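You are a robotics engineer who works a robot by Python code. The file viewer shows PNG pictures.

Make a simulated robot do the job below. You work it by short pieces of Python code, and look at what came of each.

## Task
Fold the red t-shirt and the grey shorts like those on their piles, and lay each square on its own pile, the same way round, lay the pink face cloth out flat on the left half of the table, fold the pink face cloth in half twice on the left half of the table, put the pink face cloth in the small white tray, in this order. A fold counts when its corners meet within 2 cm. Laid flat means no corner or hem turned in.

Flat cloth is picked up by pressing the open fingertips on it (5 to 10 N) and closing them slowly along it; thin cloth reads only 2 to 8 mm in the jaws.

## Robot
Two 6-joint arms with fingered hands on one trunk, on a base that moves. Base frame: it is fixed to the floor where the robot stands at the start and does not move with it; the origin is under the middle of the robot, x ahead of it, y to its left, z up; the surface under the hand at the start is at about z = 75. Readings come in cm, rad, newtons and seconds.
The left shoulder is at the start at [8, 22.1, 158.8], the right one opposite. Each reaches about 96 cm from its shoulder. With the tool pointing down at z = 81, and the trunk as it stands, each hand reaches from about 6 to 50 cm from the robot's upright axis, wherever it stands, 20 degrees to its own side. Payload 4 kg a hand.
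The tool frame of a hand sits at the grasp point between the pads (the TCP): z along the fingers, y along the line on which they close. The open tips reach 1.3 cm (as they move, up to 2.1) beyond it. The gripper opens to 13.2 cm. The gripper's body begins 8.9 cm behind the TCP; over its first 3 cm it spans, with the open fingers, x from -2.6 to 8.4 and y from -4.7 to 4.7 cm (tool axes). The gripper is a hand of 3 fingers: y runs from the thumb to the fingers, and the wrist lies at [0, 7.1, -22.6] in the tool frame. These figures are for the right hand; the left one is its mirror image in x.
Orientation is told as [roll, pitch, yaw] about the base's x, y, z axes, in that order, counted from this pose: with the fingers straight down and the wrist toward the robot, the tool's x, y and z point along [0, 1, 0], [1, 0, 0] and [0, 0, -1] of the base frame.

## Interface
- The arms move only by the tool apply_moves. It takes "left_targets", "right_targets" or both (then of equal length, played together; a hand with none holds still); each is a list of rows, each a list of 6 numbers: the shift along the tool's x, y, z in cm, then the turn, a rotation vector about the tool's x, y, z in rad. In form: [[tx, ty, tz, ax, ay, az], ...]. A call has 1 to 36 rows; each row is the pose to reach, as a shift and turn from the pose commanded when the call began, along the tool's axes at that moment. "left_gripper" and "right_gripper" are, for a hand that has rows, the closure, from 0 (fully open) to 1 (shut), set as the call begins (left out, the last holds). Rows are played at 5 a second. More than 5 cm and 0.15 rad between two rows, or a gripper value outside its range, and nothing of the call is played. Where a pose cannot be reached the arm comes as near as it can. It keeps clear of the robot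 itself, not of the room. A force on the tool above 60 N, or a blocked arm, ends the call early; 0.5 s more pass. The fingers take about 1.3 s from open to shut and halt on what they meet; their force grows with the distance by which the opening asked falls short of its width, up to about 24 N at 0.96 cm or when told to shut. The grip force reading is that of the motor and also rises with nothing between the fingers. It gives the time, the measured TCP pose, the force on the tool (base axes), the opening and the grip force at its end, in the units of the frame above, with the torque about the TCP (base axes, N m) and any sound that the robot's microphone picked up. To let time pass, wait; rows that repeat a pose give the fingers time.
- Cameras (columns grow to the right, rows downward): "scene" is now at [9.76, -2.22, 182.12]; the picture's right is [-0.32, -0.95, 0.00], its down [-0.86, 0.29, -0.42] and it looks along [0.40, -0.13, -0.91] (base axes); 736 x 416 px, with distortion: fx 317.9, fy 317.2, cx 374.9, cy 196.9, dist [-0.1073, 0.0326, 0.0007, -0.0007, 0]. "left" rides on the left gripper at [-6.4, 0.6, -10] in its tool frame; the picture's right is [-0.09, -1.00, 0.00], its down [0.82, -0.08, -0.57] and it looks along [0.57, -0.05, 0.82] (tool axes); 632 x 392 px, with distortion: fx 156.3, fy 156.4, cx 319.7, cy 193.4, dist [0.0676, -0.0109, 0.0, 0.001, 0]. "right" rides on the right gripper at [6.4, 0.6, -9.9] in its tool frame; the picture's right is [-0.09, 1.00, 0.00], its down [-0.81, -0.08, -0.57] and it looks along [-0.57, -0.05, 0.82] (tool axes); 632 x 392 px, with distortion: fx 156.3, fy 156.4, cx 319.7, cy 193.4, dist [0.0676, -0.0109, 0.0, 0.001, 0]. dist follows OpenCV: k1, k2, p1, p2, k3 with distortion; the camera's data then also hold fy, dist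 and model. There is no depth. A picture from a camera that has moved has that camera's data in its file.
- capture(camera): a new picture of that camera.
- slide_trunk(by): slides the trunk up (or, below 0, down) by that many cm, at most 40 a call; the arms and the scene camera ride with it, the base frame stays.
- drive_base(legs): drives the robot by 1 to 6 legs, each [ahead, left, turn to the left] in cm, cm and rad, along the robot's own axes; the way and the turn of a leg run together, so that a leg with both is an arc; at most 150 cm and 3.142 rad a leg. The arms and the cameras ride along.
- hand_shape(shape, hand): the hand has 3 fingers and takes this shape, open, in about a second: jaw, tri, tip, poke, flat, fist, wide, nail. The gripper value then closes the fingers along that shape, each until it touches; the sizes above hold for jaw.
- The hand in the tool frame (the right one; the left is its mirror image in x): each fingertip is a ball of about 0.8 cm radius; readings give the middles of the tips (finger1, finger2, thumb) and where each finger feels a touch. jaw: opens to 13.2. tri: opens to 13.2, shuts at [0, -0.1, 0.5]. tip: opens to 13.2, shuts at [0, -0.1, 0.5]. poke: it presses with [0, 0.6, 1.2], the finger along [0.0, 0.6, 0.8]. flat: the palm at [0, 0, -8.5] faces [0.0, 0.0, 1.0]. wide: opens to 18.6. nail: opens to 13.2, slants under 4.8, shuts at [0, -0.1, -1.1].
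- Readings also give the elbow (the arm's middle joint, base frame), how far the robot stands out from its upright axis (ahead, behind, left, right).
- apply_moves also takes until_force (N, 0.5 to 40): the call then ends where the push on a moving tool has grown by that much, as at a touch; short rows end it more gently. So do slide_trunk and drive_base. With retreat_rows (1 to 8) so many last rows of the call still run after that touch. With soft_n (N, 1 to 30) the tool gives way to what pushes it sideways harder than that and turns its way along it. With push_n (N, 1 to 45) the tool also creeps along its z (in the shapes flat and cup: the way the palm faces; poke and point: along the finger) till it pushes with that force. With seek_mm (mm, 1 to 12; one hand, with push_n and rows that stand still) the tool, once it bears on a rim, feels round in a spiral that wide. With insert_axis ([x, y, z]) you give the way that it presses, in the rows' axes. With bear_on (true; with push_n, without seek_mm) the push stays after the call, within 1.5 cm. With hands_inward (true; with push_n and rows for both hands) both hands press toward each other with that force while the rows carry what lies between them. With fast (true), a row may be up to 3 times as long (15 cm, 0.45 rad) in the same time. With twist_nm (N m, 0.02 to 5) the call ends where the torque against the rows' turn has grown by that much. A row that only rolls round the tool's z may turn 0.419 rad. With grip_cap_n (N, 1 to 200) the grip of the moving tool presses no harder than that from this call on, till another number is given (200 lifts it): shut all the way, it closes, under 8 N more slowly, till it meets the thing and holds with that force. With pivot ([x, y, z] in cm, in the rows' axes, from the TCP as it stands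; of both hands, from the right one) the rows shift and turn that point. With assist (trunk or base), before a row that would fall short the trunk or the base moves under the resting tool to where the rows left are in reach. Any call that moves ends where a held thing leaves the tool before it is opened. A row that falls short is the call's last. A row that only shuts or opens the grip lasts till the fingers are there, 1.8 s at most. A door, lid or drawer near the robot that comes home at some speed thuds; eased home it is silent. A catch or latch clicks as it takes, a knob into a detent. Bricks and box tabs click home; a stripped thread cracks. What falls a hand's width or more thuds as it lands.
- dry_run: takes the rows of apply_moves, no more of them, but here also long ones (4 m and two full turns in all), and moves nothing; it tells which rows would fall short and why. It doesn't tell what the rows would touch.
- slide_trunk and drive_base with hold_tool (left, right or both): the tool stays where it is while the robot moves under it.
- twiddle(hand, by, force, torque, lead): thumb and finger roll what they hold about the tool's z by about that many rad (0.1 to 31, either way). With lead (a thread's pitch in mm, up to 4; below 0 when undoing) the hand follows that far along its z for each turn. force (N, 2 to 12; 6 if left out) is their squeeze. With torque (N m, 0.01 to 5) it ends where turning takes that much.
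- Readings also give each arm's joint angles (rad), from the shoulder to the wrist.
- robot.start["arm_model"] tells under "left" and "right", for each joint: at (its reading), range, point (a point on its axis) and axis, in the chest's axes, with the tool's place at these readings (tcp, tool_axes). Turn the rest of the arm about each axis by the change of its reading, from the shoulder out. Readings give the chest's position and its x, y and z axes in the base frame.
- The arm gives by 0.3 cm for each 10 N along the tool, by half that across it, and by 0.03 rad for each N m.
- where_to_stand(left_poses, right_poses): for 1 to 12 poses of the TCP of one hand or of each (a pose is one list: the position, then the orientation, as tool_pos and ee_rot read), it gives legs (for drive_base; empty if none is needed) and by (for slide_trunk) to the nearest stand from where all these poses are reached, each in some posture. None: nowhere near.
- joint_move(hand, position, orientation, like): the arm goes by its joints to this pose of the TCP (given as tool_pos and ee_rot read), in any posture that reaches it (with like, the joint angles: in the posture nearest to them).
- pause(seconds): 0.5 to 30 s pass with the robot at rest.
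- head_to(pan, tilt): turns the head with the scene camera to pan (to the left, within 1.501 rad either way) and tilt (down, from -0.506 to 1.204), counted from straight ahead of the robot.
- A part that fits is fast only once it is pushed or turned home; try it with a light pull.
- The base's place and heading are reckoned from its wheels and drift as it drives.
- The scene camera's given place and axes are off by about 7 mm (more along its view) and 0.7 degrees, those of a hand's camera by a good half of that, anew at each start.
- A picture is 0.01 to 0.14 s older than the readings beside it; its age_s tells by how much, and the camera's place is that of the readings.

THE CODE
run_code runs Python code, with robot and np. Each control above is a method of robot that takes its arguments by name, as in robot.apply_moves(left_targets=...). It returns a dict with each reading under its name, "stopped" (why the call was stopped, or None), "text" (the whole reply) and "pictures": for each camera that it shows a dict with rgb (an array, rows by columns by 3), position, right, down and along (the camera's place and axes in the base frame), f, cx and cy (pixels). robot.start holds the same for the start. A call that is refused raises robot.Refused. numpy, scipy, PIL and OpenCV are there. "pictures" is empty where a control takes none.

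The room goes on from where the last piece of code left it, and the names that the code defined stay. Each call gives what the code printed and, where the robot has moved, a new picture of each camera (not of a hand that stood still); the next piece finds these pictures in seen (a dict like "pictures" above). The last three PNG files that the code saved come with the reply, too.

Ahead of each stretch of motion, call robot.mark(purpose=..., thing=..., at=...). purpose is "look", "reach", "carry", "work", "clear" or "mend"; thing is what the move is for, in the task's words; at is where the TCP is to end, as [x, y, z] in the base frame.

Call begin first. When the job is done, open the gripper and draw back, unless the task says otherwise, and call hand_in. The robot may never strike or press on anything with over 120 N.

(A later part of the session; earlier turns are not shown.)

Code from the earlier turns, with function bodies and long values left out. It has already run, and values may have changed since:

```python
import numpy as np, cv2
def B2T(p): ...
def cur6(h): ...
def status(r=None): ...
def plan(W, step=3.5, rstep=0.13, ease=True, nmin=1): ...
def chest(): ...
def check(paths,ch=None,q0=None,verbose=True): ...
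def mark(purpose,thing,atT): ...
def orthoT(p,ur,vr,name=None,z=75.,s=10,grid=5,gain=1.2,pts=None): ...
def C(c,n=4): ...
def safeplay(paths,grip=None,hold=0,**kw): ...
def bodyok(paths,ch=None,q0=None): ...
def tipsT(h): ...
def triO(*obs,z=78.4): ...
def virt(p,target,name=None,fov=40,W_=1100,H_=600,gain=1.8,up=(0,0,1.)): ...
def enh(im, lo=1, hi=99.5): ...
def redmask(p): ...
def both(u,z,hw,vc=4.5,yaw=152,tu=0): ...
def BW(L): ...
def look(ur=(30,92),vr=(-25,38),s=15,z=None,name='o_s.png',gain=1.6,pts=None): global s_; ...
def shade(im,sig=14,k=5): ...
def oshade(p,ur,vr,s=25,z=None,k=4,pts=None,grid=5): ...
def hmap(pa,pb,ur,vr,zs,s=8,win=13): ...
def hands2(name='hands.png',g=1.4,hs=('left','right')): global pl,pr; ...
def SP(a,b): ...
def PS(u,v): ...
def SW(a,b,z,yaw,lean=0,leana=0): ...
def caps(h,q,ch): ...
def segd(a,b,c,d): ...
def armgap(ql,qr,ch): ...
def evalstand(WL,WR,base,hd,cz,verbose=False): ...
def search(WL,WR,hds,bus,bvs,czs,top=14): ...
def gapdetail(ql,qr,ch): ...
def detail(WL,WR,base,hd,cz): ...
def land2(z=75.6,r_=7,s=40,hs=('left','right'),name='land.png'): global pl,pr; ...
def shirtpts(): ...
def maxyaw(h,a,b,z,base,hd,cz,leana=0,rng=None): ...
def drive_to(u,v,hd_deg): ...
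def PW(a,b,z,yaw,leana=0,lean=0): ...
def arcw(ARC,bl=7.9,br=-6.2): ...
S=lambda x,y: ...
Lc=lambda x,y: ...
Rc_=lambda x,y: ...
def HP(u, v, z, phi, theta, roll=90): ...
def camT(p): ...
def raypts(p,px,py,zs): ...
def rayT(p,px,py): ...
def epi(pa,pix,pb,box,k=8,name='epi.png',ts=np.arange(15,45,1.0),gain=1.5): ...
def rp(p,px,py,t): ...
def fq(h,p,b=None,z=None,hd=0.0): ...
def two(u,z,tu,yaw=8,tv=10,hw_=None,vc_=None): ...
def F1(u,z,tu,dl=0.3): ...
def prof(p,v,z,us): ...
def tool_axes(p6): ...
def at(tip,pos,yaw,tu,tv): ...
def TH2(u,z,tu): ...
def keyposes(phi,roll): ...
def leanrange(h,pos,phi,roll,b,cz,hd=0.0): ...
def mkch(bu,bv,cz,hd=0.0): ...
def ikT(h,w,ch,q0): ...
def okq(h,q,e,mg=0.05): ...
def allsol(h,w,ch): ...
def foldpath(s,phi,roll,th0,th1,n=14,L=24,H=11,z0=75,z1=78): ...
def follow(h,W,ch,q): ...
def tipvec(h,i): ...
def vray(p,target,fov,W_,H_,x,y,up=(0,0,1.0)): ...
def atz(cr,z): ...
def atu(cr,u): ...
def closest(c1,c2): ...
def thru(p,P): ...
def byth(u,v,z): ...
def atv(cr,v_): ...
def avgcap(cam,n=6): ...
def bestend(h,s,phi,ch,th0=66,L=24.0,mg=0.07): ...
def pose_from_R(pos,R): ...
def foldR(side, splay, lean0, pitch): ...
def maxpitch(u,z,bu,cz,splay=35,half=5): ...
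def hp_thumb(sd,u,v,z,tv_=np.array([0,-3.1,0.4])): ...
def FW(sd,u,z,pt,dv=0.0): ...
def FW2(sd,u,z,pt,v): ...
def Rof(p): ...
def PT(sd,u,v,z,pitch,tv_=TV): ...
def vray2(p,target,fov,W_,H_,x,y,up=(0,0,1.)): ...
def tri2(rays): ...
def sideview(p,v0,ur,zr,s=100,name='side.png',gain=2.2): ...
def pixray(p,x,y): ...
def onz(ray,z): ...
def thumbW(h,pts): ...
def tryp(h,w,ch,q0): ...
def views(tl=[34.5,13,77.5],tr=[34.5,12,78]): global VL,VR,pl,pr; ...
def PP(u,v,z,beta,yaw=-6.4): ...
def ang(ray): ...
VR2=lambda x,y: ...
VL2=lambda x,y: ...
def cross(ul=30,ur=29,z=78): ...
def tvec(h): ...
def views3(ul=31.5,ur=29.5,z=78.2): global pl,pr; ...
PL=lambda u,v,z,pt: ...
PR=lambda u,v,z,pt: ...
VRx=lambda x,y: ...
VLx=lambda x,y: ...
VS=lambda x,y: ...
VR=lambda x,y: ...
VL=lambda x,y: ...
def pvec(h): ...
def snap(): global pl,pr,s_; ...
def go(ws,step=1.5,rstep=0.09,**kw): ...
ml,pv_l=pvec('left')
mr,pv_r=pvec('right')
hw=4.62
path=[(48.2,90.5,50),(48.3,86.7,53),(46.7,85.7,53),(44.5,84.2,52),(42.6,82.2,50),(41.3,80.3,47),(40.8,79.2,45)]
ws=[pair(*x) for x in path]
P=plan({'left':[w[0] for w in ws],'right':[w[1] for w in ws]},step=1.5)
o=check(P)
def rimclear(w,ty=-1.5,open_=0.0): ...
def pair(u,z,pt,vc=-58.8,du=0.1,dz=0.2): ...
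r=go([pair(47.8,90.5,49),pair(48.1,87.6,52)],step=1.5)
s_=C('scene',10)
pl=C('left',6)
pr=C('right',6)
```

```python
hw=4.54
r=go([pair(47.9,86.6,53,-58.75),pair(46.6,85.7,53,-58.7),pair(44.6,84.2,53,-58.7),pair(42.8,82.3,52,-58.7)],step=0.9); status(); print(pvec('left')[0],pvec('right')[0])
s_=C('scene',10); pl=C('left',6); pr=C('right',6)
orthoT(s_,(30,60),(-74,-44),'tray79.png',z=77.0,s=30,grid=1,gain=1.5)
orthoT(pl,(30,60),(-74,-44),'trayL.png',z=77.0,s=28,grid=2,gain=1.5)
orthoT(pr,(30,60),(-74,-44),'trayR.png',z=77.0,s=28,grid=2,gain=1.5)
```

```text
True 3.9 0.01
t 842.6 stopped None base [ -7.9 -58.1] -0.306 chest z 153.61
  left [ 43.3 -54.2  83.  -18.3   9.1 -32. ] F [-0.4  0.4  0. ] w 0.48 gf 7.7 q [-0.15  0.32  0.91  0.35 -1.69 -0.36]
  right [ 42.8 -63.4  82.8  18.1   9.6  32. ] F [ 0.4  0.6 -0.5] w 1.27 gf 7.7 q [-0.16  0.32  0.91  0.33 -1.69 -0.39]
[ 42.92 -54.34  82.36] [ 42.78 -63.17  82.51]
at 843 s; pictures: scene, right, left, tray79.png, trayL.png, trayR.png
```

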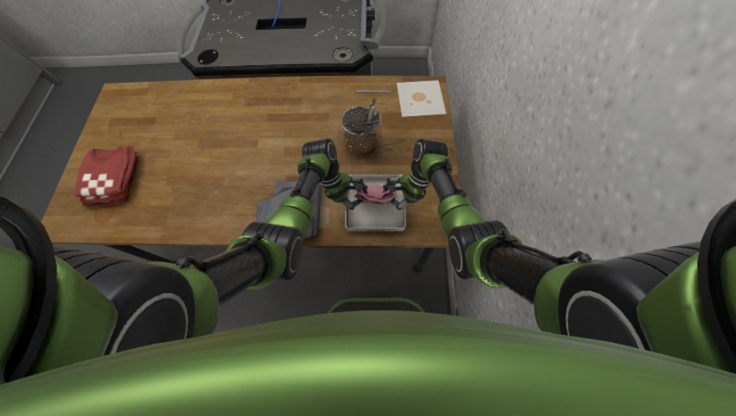

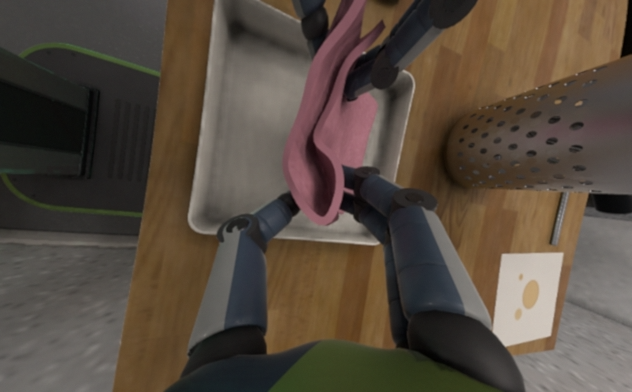

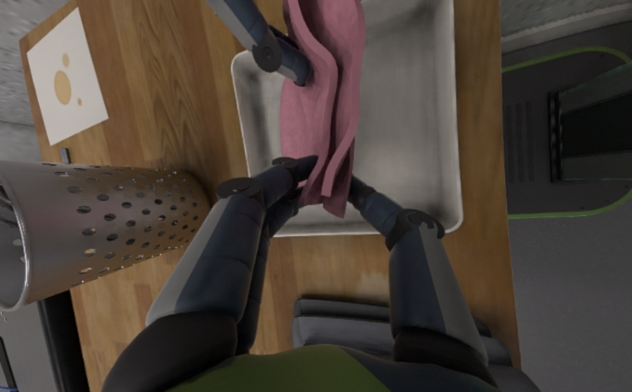

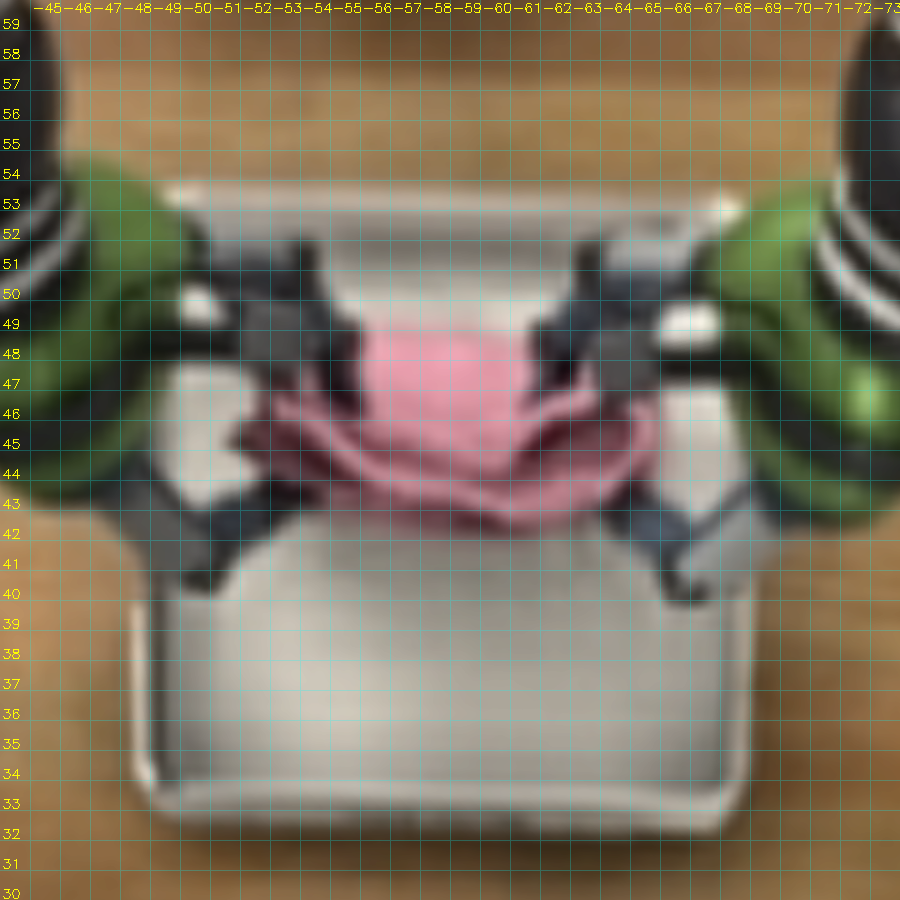

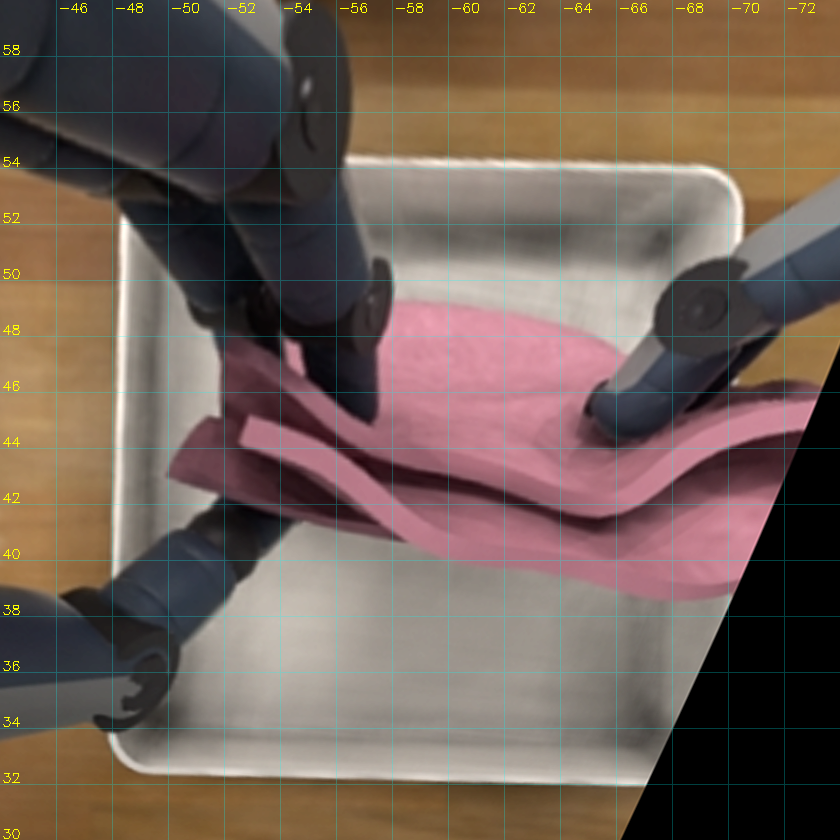

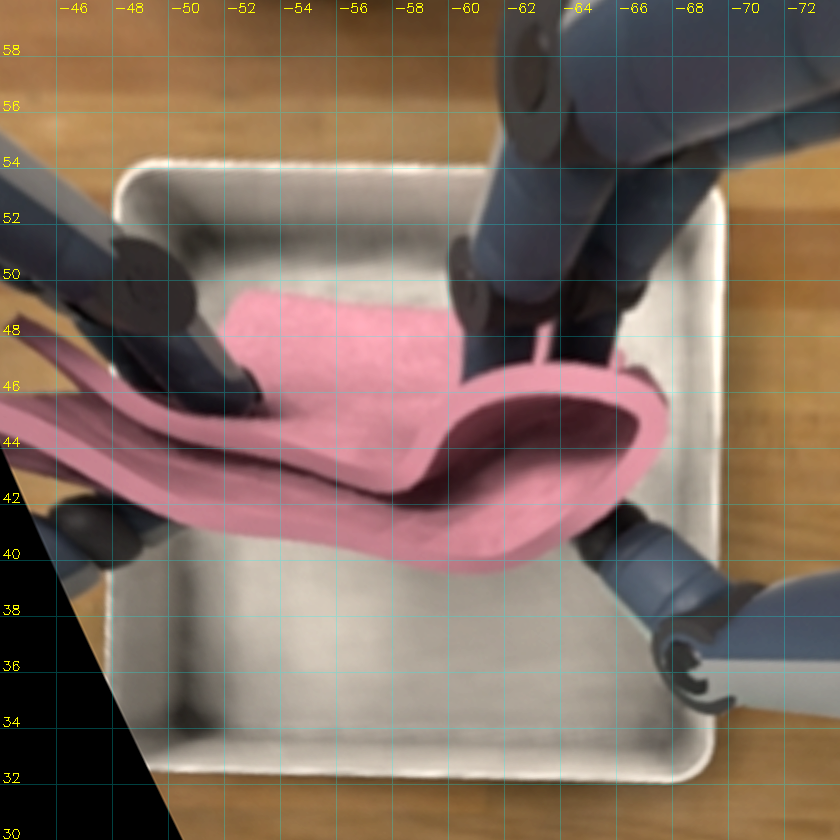

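```python
import inspect
status()
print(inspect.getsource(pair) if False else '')
for args in [(42.2,81.3,51),(41.5,80.3,50),(41.2,79.4,50),(41.0,78.9,52),(41.0,78.5,55),(41.0,78.0,58)]:
    pr=pair(*args,-58.7)
    print(args,[np.round(x,1).tolist() for x in pr],[round(float(np.min(rimclear(x))),2) for x in pr])
ps=C('scene',2); pl=C('left',2); pr_=C('right',2)
from PIL import Image
Image.fromarray(pl['rgb']).resize((1264,784),Image.LANCZOS).save('l.png')
Image.fromarray(pr_['rgb']).resize((1264,784),Image.LANCZOS).save('r.png')
Image.fromarray(ps['rgb']).resize((1472,832),Image.LANCZOS).save('s.png')
```

```text
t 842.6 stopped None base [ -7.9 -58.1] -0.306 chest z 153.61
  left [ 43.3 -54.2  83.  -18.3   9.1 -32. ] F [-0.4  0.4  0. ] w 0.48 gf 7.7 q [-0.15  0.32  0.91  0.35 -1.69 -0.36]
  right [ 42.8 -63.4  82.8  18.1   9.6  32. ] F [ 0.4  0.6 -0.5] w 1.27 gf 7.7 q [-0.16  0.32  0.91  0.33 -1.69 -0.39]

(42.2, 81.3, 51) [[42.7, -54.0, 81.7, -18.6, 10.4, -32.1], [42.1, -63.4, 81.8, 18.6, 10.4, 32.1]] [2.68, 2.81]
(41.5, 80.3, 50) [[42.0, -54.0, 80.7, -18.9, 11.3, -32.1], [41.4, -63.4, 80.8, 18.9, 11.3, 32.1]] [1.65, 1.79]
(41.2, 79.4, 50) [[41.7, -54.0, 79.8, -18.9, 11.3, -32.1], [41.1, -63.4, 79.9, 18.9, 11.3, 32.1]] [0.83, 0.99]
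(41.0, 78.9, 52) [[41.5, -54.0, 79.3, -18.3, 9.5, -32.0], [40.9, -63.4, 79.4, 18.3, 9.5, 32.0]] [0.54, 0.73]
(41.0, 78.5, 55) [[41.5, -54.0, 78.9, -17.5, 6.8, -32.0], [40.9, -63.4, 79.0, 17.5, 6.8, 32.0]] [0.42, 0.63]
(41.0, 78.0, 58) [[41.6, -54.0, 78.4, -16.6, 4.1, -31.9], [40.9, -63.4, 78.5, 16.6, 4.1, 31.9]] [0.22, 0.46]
at 843 s; pictures: l.png, r.png, s.png
```

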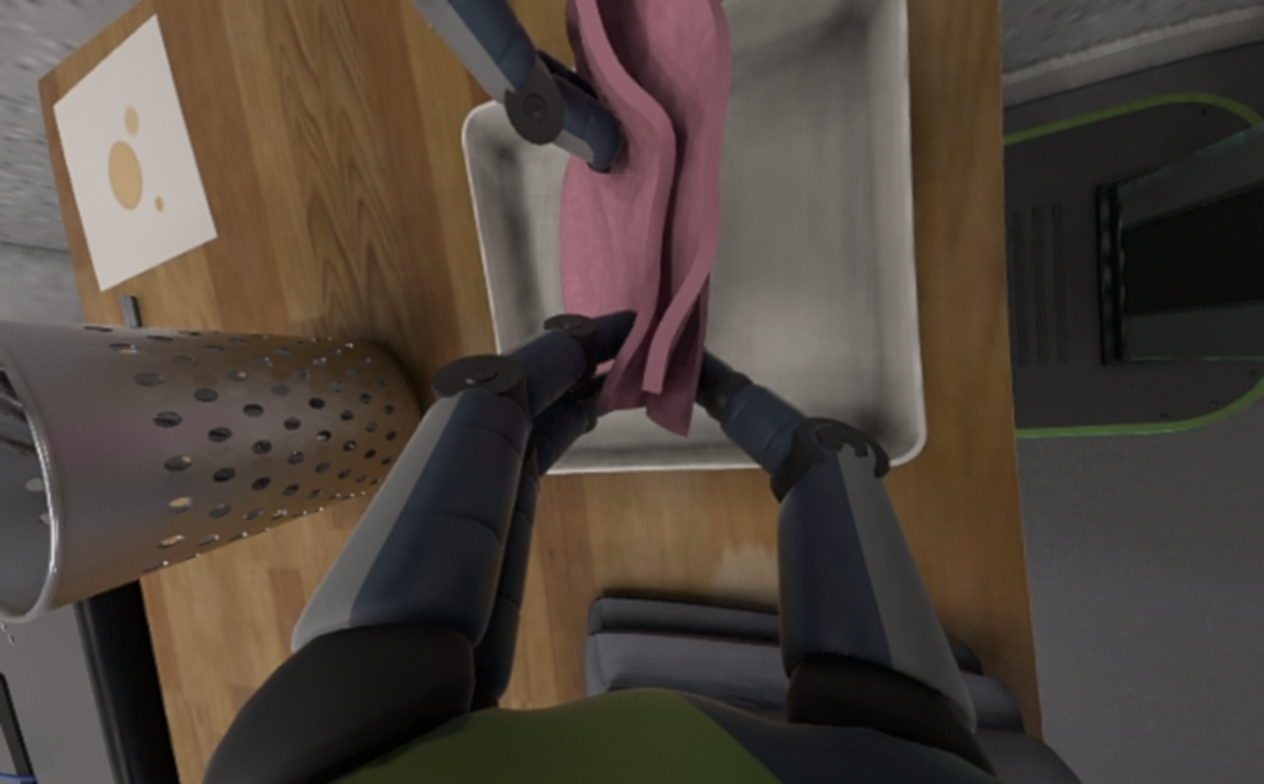

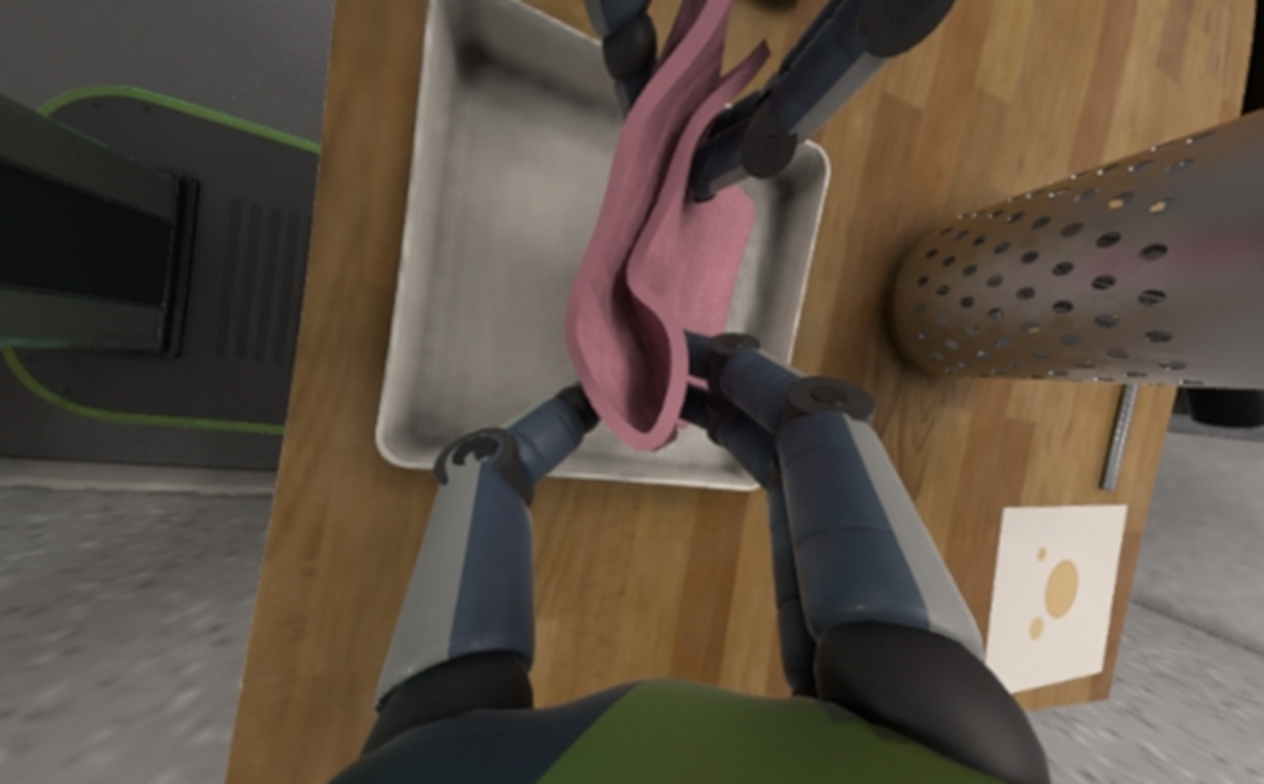

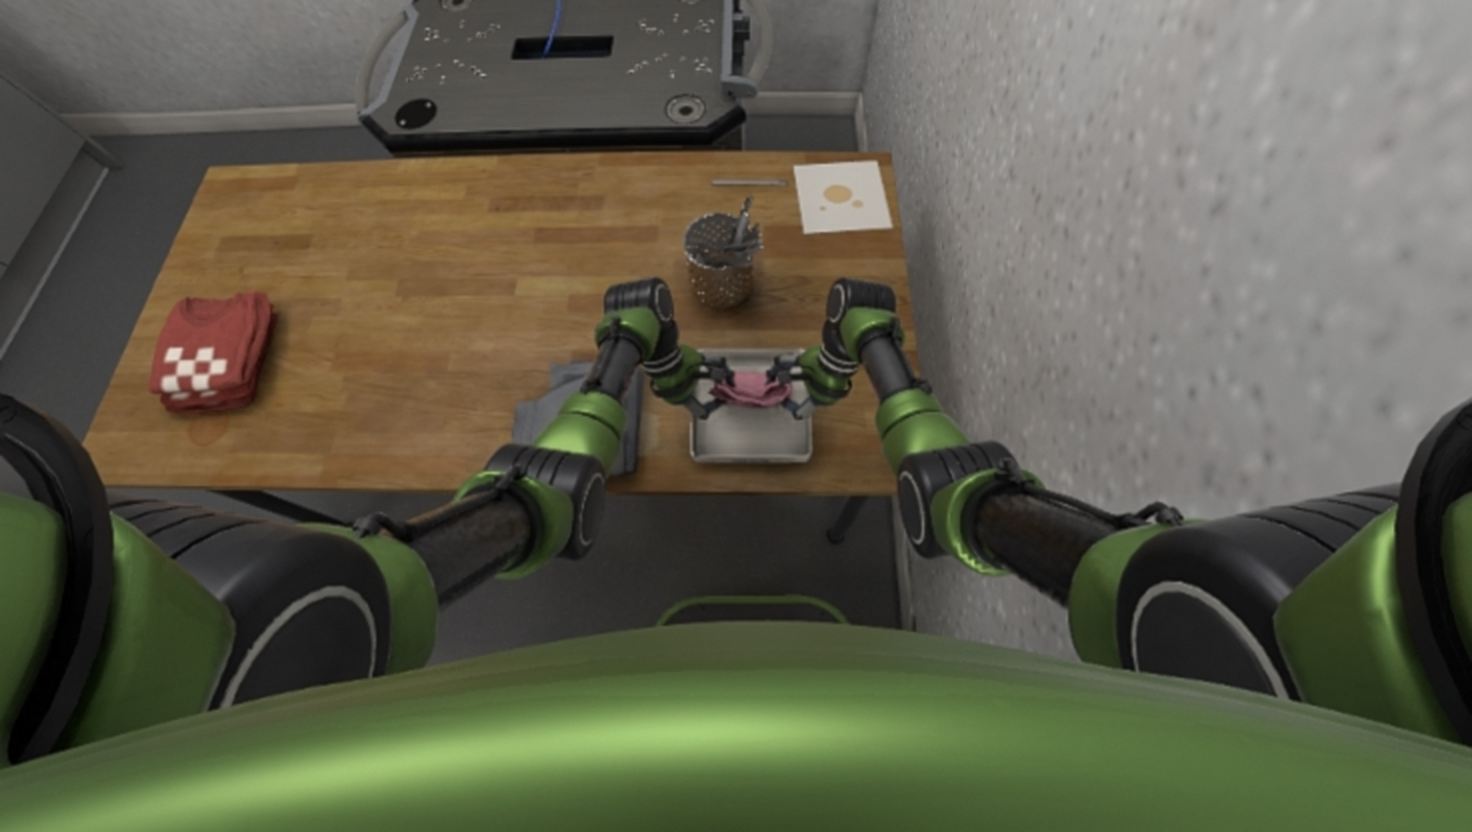

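```python
for h in ['left','right']:
    print(h, {k:np.round(v,2).tolist() for k,v in tipsT(h).items()} if isinstance(tipsT(h),dict) else np.round(tipsT(h),2))
    print(np.round(Rof(cur6(h)),2) if True else '')
import dis
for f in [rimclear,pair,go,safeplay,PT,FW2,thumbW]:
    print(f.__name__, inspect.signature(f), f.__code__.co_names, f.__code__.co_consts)
```

```text
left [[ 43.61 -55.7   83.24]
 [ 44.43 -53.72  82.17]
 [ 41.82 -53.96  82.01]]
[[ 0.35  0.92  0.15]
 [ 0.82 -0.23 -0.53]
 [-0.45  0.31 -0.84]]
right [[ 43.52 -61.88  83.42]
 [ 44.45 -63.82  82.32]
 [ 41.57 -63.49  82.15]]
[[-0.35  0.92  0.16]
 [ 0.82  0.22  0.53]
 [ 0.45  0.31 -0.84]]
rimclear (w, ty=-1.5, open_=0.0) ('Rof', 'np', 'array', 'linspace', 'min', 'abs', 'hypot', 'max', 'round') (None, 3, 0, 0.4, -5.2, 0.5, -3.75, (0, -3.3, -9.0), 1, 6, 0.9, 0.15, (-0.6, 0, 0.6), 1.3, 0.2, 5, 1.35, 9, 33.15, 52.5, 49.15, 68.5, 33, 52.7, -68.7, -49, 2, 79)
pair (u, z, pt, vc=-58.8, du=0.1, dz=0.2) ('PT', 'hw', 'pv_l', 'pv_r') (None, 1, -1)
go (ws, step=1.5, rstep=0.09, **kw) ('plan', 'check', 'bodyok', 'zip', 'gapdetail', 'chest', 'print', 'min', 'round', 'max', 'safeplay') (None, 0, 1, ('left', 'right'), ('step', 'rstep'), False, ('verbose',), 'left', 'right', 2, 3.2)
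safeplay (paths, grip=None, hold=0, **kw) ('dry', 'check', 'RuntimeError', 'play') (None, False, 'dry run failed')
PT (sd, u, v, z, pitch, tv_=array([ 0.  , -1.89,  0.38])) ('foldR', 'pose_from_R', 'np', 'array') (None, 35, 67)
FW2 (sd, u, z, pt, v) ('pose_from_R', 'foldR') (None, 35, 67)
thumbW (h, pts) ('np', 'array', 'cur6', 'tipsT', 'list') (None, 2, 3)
at 843 s; pictures: none, as the robot has not moved
```

```python
mark('carry','pink face cloth',[41.0,-58.7,79.3])
r=go([pair(41.7,80.6,51,-58.7),pair(40.8,79.0,52,-58.7)],step=0.9)
status()
ps=C('scene',2); pl=C('left',2); pr_=C('right',2)
Image.fromarray(pl['rgb']).resize((1264,784),Image.LANCZOS).save('l.png')
Image.fromarray(pr_['rgb']).resize((1264,784),Image.LANCZOS).save('r.png')
Image.fromarray(ps['rgb'][150:260,310:440]).resize((1040,880),Image.LANCZOS).save('s.png')
```

```text
True 3.7 0.01
t 844.4 stopped None base [ -7.9 -58.1] -0.306 chest z 153.62
  left [ 41.5 -53.9  79.3 -18.6   9.6 -32. ] F [-0.1 -0.9  0.7] w 0.48 gf 7.4 q [-0.16  0.32  0.79  0.34 -1.57 -0.4 ]
  right [ 40.7 -63.5  79.4  18.3   9.5  32.1] F [-0.5  1.3  1.5] w 1.27 gf 7.2 q [-0.16  0.31  0.8   0.33 -1.58 -0.42]
at 844 s; pictures: scene, right, left, l.png, r.png, s.png
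```

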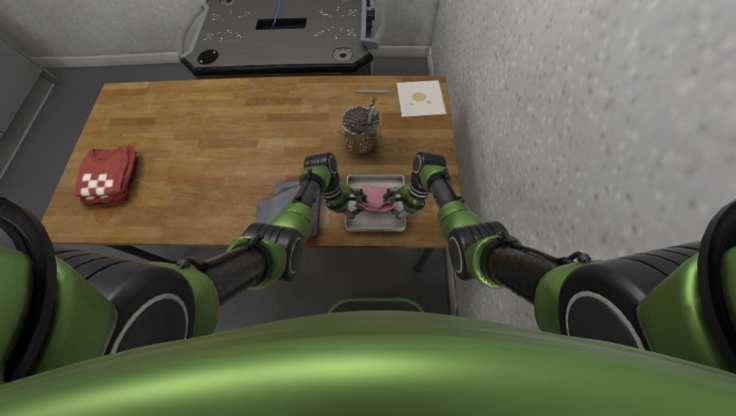

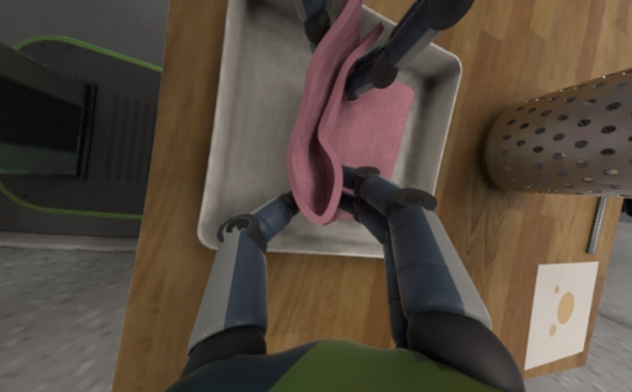

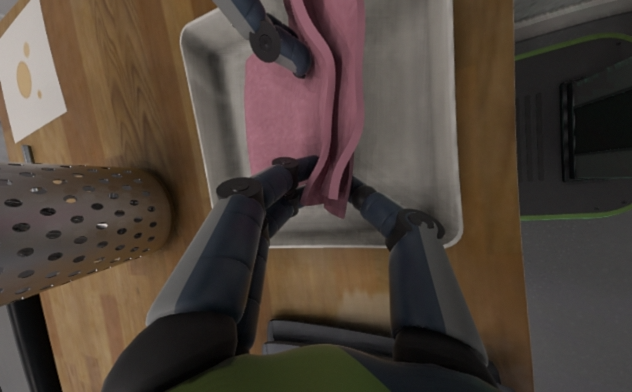

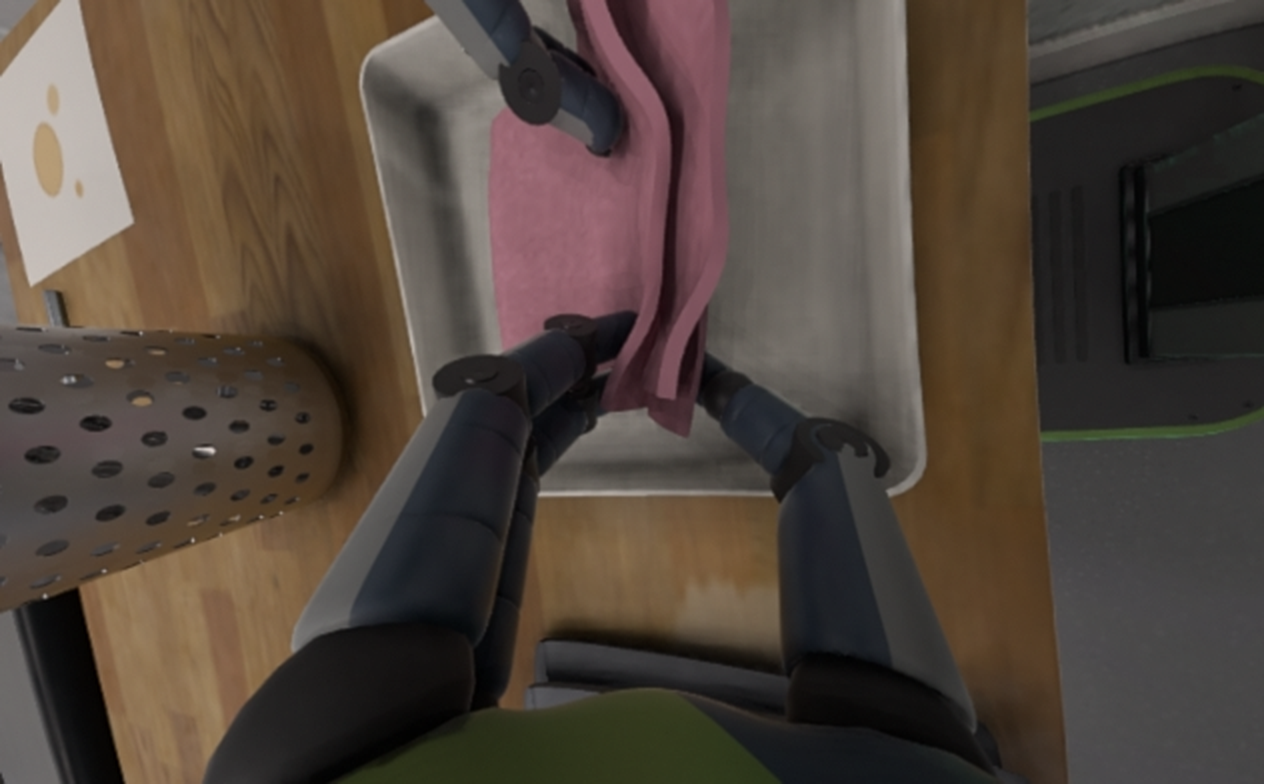

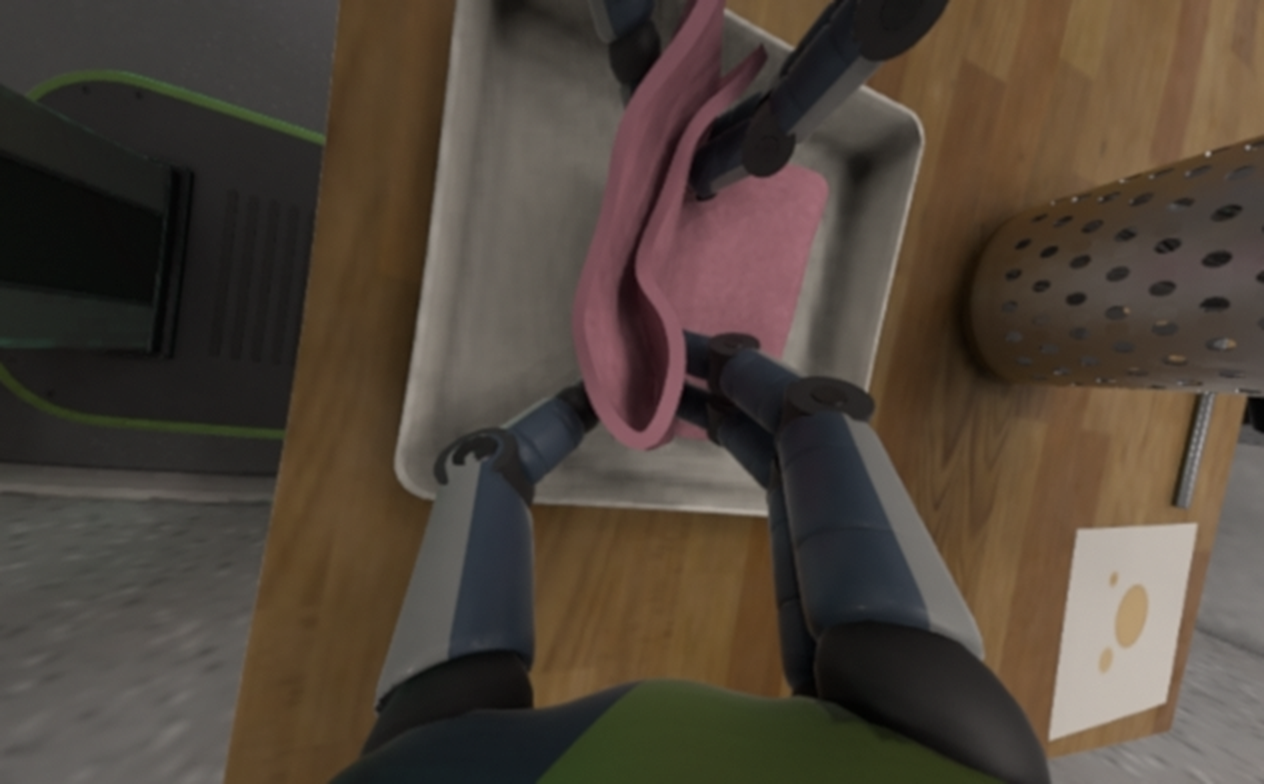

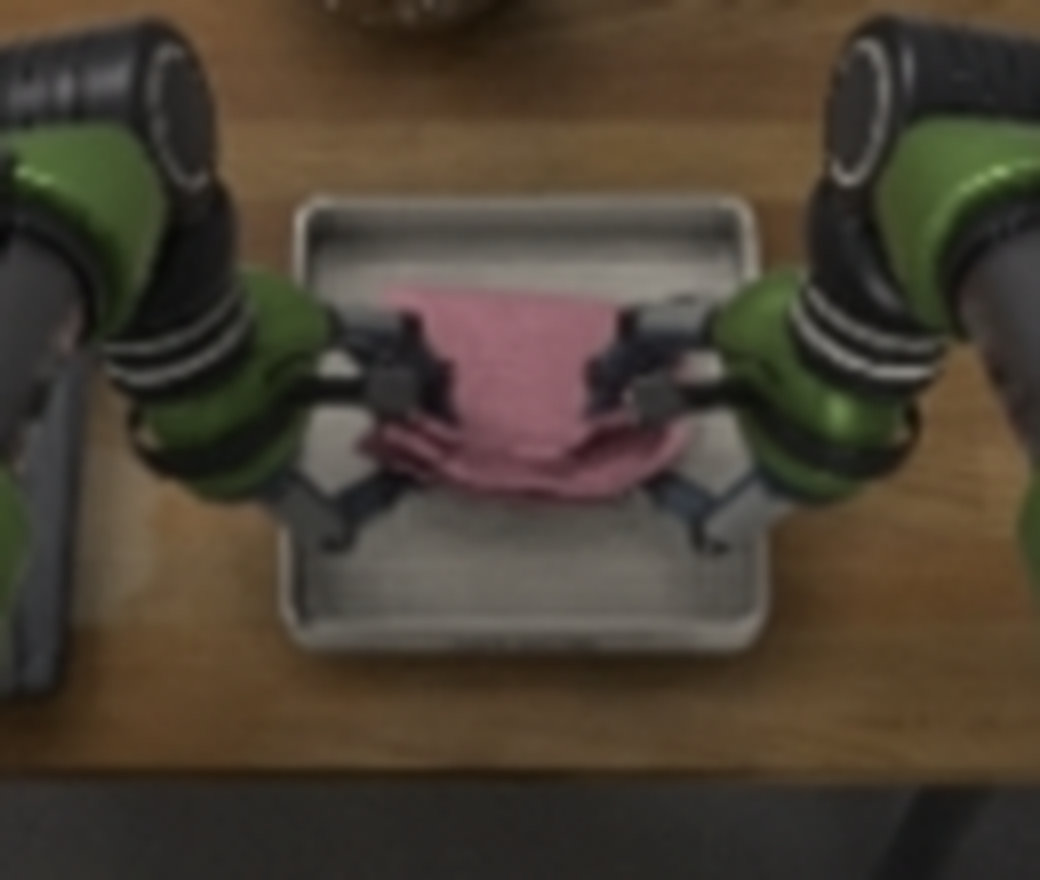

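```python
orthoT(pl,(28,56),(-72,-46),'ol.png',z=76.3,s=30,grid=2,gain=1.3)
orthoT(pr_,(28,56),(-72,-46),'or.png',z=76.3,s=30,grid=2,gain=1.3)
for h in ['left','right']:
    print(h,np.round(tipsT(h),2).tolist(), rimclear(cur6(h)))
print({k:v for k,v in r.items() if 'touch' in k or 'finger' in k})
```

```text
left [[41.83, -55.46, 79.59], [42.66, -53.47, 78.53], [40.05, -53.71, 78.34]] 0.48
right [[41.47, -62.04, 80.01], [42.41, -63.98, 78.91], [39.53, -63.65, 78.74]] 0.68
{'left_fingertips': [[-1.26, 0.7, 0.61], [1.14, 0.68, 0.58], [0.09, -1.73, 0.45]], 'right_fingertips': [[1.22, 1.22, 0.38], [-1.19, 1.31, 0.42], [0.01, -1.33, 0.28]]}
at 844 s; pictures: ol.png, or.png
```

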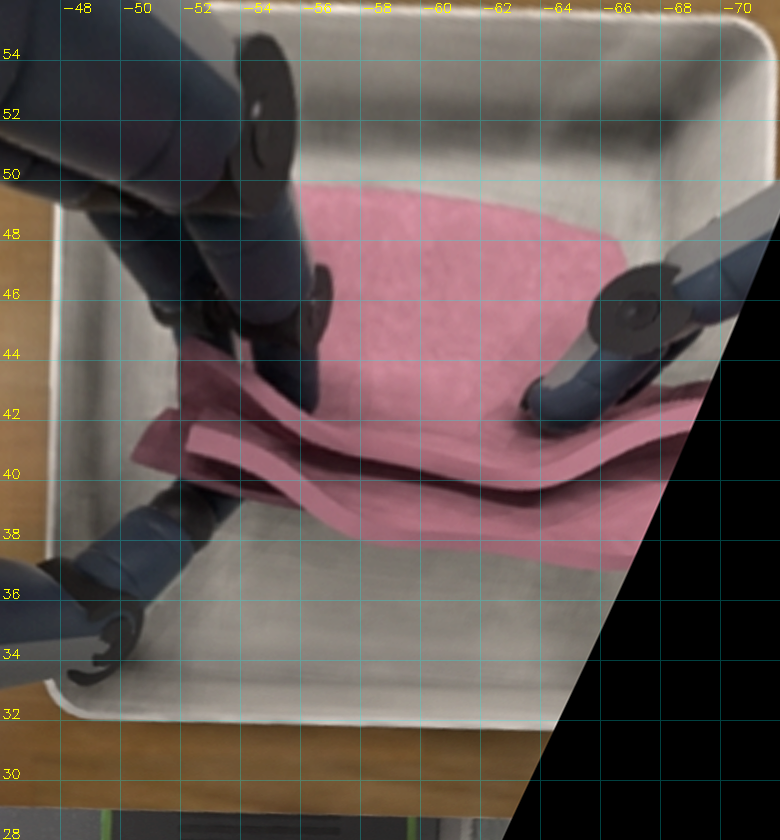

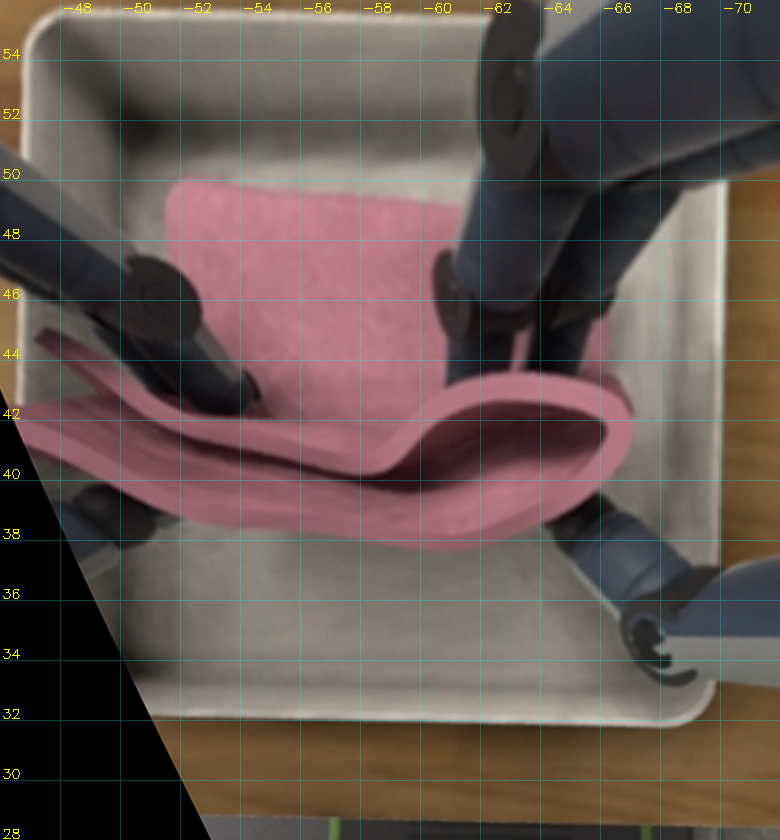

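```python
c=np.array(cur6('left'))
print(c)
for d in [(0,0,0),(0,0.1,0.35),(-0.2,1.2,0.8),(-0.3,2.4,1.3),(-0.3,3.5,1.8)]:
    w=c.copy(); w[:3]+=d
    print(d, rimclear(w,ty=-2.3,open_=0.6), rimclear(w,ty=-2.3,open_=0.0))
pl_=plan({'left':[c+np.r_[0,0.1,0.4,0,0,0],c+np.r_[-0.2,1.2,0.9,0,0,0],c+np.r_[-0.3,3.6,1.9,0,0,0]]},step=0.8)
print(type(pl_), {k:len(v) for k,v in pl_.items()}, check(pl_))
for p in pl_['left']: print(np.round(p[0],2) if isinstance(p,tuple) else np.round(p,2))
```

```text
[ 41.54 -53.94  79.31 -18.59   9.62 -32.01]
(0, 0, 0) 0.37 0.48
(0, 0.1, 0.35) 0.63 0.75
(-0.2, 1.2, 0.8) 0.92 1.01
(-0.3, 2.4, 1.3) 0.72 0.75
(-0.3, 3.5, 1.8) 0.4 0.4
 chk left n 7 err 0.01 margin [1.71 1.4  0.79 2.52 0.32 2.57] maxdq [0.02 0.02 0.04 0.01 0.02 0.01] |q5|min 1.57 elbow zmin 118 qend [-0.08  0.25  0.96  0.31 -1.69 -0.43]
<class 'dict'> {'left': 7} {'left': (array([[-0.15,  0.32,  0.79,  0.34, -1.57, -0.4 ],
       [-0.16,  0.31,  0.82,  0.34, -1.59, -0.39],
       [-0.15,  0.29,  0.86,  0.34, -1.61, -0.39],
       [-0.13,  0.28,  0.89,  0.33, -1.63, -0.4 ],
       [-0.11,  0.27,  0.92,  0.32, -1.65, -0.41],
       [-0.1 ,  0.26,  0.94,  0.32, -1.67, -0.42],
       [-0.08,  0.25,  0.96,  0.31, -1.69, -0.43],
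       [-0.08,  0.25,  0.96,  0.31, -1.69, -0.43]]), 0.009816149172662776)}
[ 41.54 -53.87  79.66 -18.59   9.62 -32.01]
[ 41.43 -53.3   80.02 -18.59   9.62 -32.01]
[ 41.32 -52.56  80.29 -18.59   9.62 -32.01]
[ 41.28 -51.84  80.6  -18.59   9.62 -32.01]
[ 41.25 -51.11  80.9  -18.59   9.62 -32.01]
[ 41.24 -50.56  81.12 -18.59   9.62 -32.01]
[ 41.24 -50.34  81.21 -18.59   9.62 -32.01]
at 844 s; pictures: none, as the robot has not moved
```

```python
mark('clear','pink face cloth',[41.2,-50.3,81.3])
P_=plan({'left':[c+np.r_[0,0.1,0.4,0,0,0],c+np.r_[-0.2,1.2,0.9,0,0,0],c+np.r_[-0.3,3.6,2.0,0,0,0]]},step=0.8)
r=safeplay(P_,grip={'left':0.78})
status()
def shots():
    global ps,pl,pr_
    ps=C('scene',2); pl=C('left',2); pr_=C('right',2)
    Image.fromarray(pl['rgb']).resize((1264,784),Image.LANCZOS).save('l.png')
    Image.fromarray(pr_['rgb']).resize((1264,784),Image.LANCZOS).save('r.png')
    Image.fromarray(ps['rgb'][150:260,310:440]).resize((1040,880),Image.LANCZOS).save('s.png')
shots()
for h in ['left','right']:
    print(h,np.round(tipsT(h),2).tolist())
```

```text
t 846.1 stopped None base [ -7.9 -58.1] -0.306 chest z 153.61
  left [ 41.  -50.4  81.4 -18.6   9.5 -31.9] F [-0.1  0.6  0.9] w 3.01 gf 0.0 q [-0.08  0.24  0.98  0.31 -1.69 -0.43]
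  right [ 40.7 -63.5  79.4  18.4   9.4  32.1] F [ 0.6 -0.2 -0.3] w 1.26 gf 7.5 q [-0.16  0.31  0.8   0.33 -1.59 -0.42]
left [[42.68, -52.12, 82.14], [43.66, -50.14, 81.07], [38.92, -50.05, 80.3]]
right [[41.44, -62.05, 80.02], [42.38, -63.98, 78.92], [39.5, -63.67, 78.75]]
at 846 s; pictures: scene, left, l.png, r.png, s.png
```

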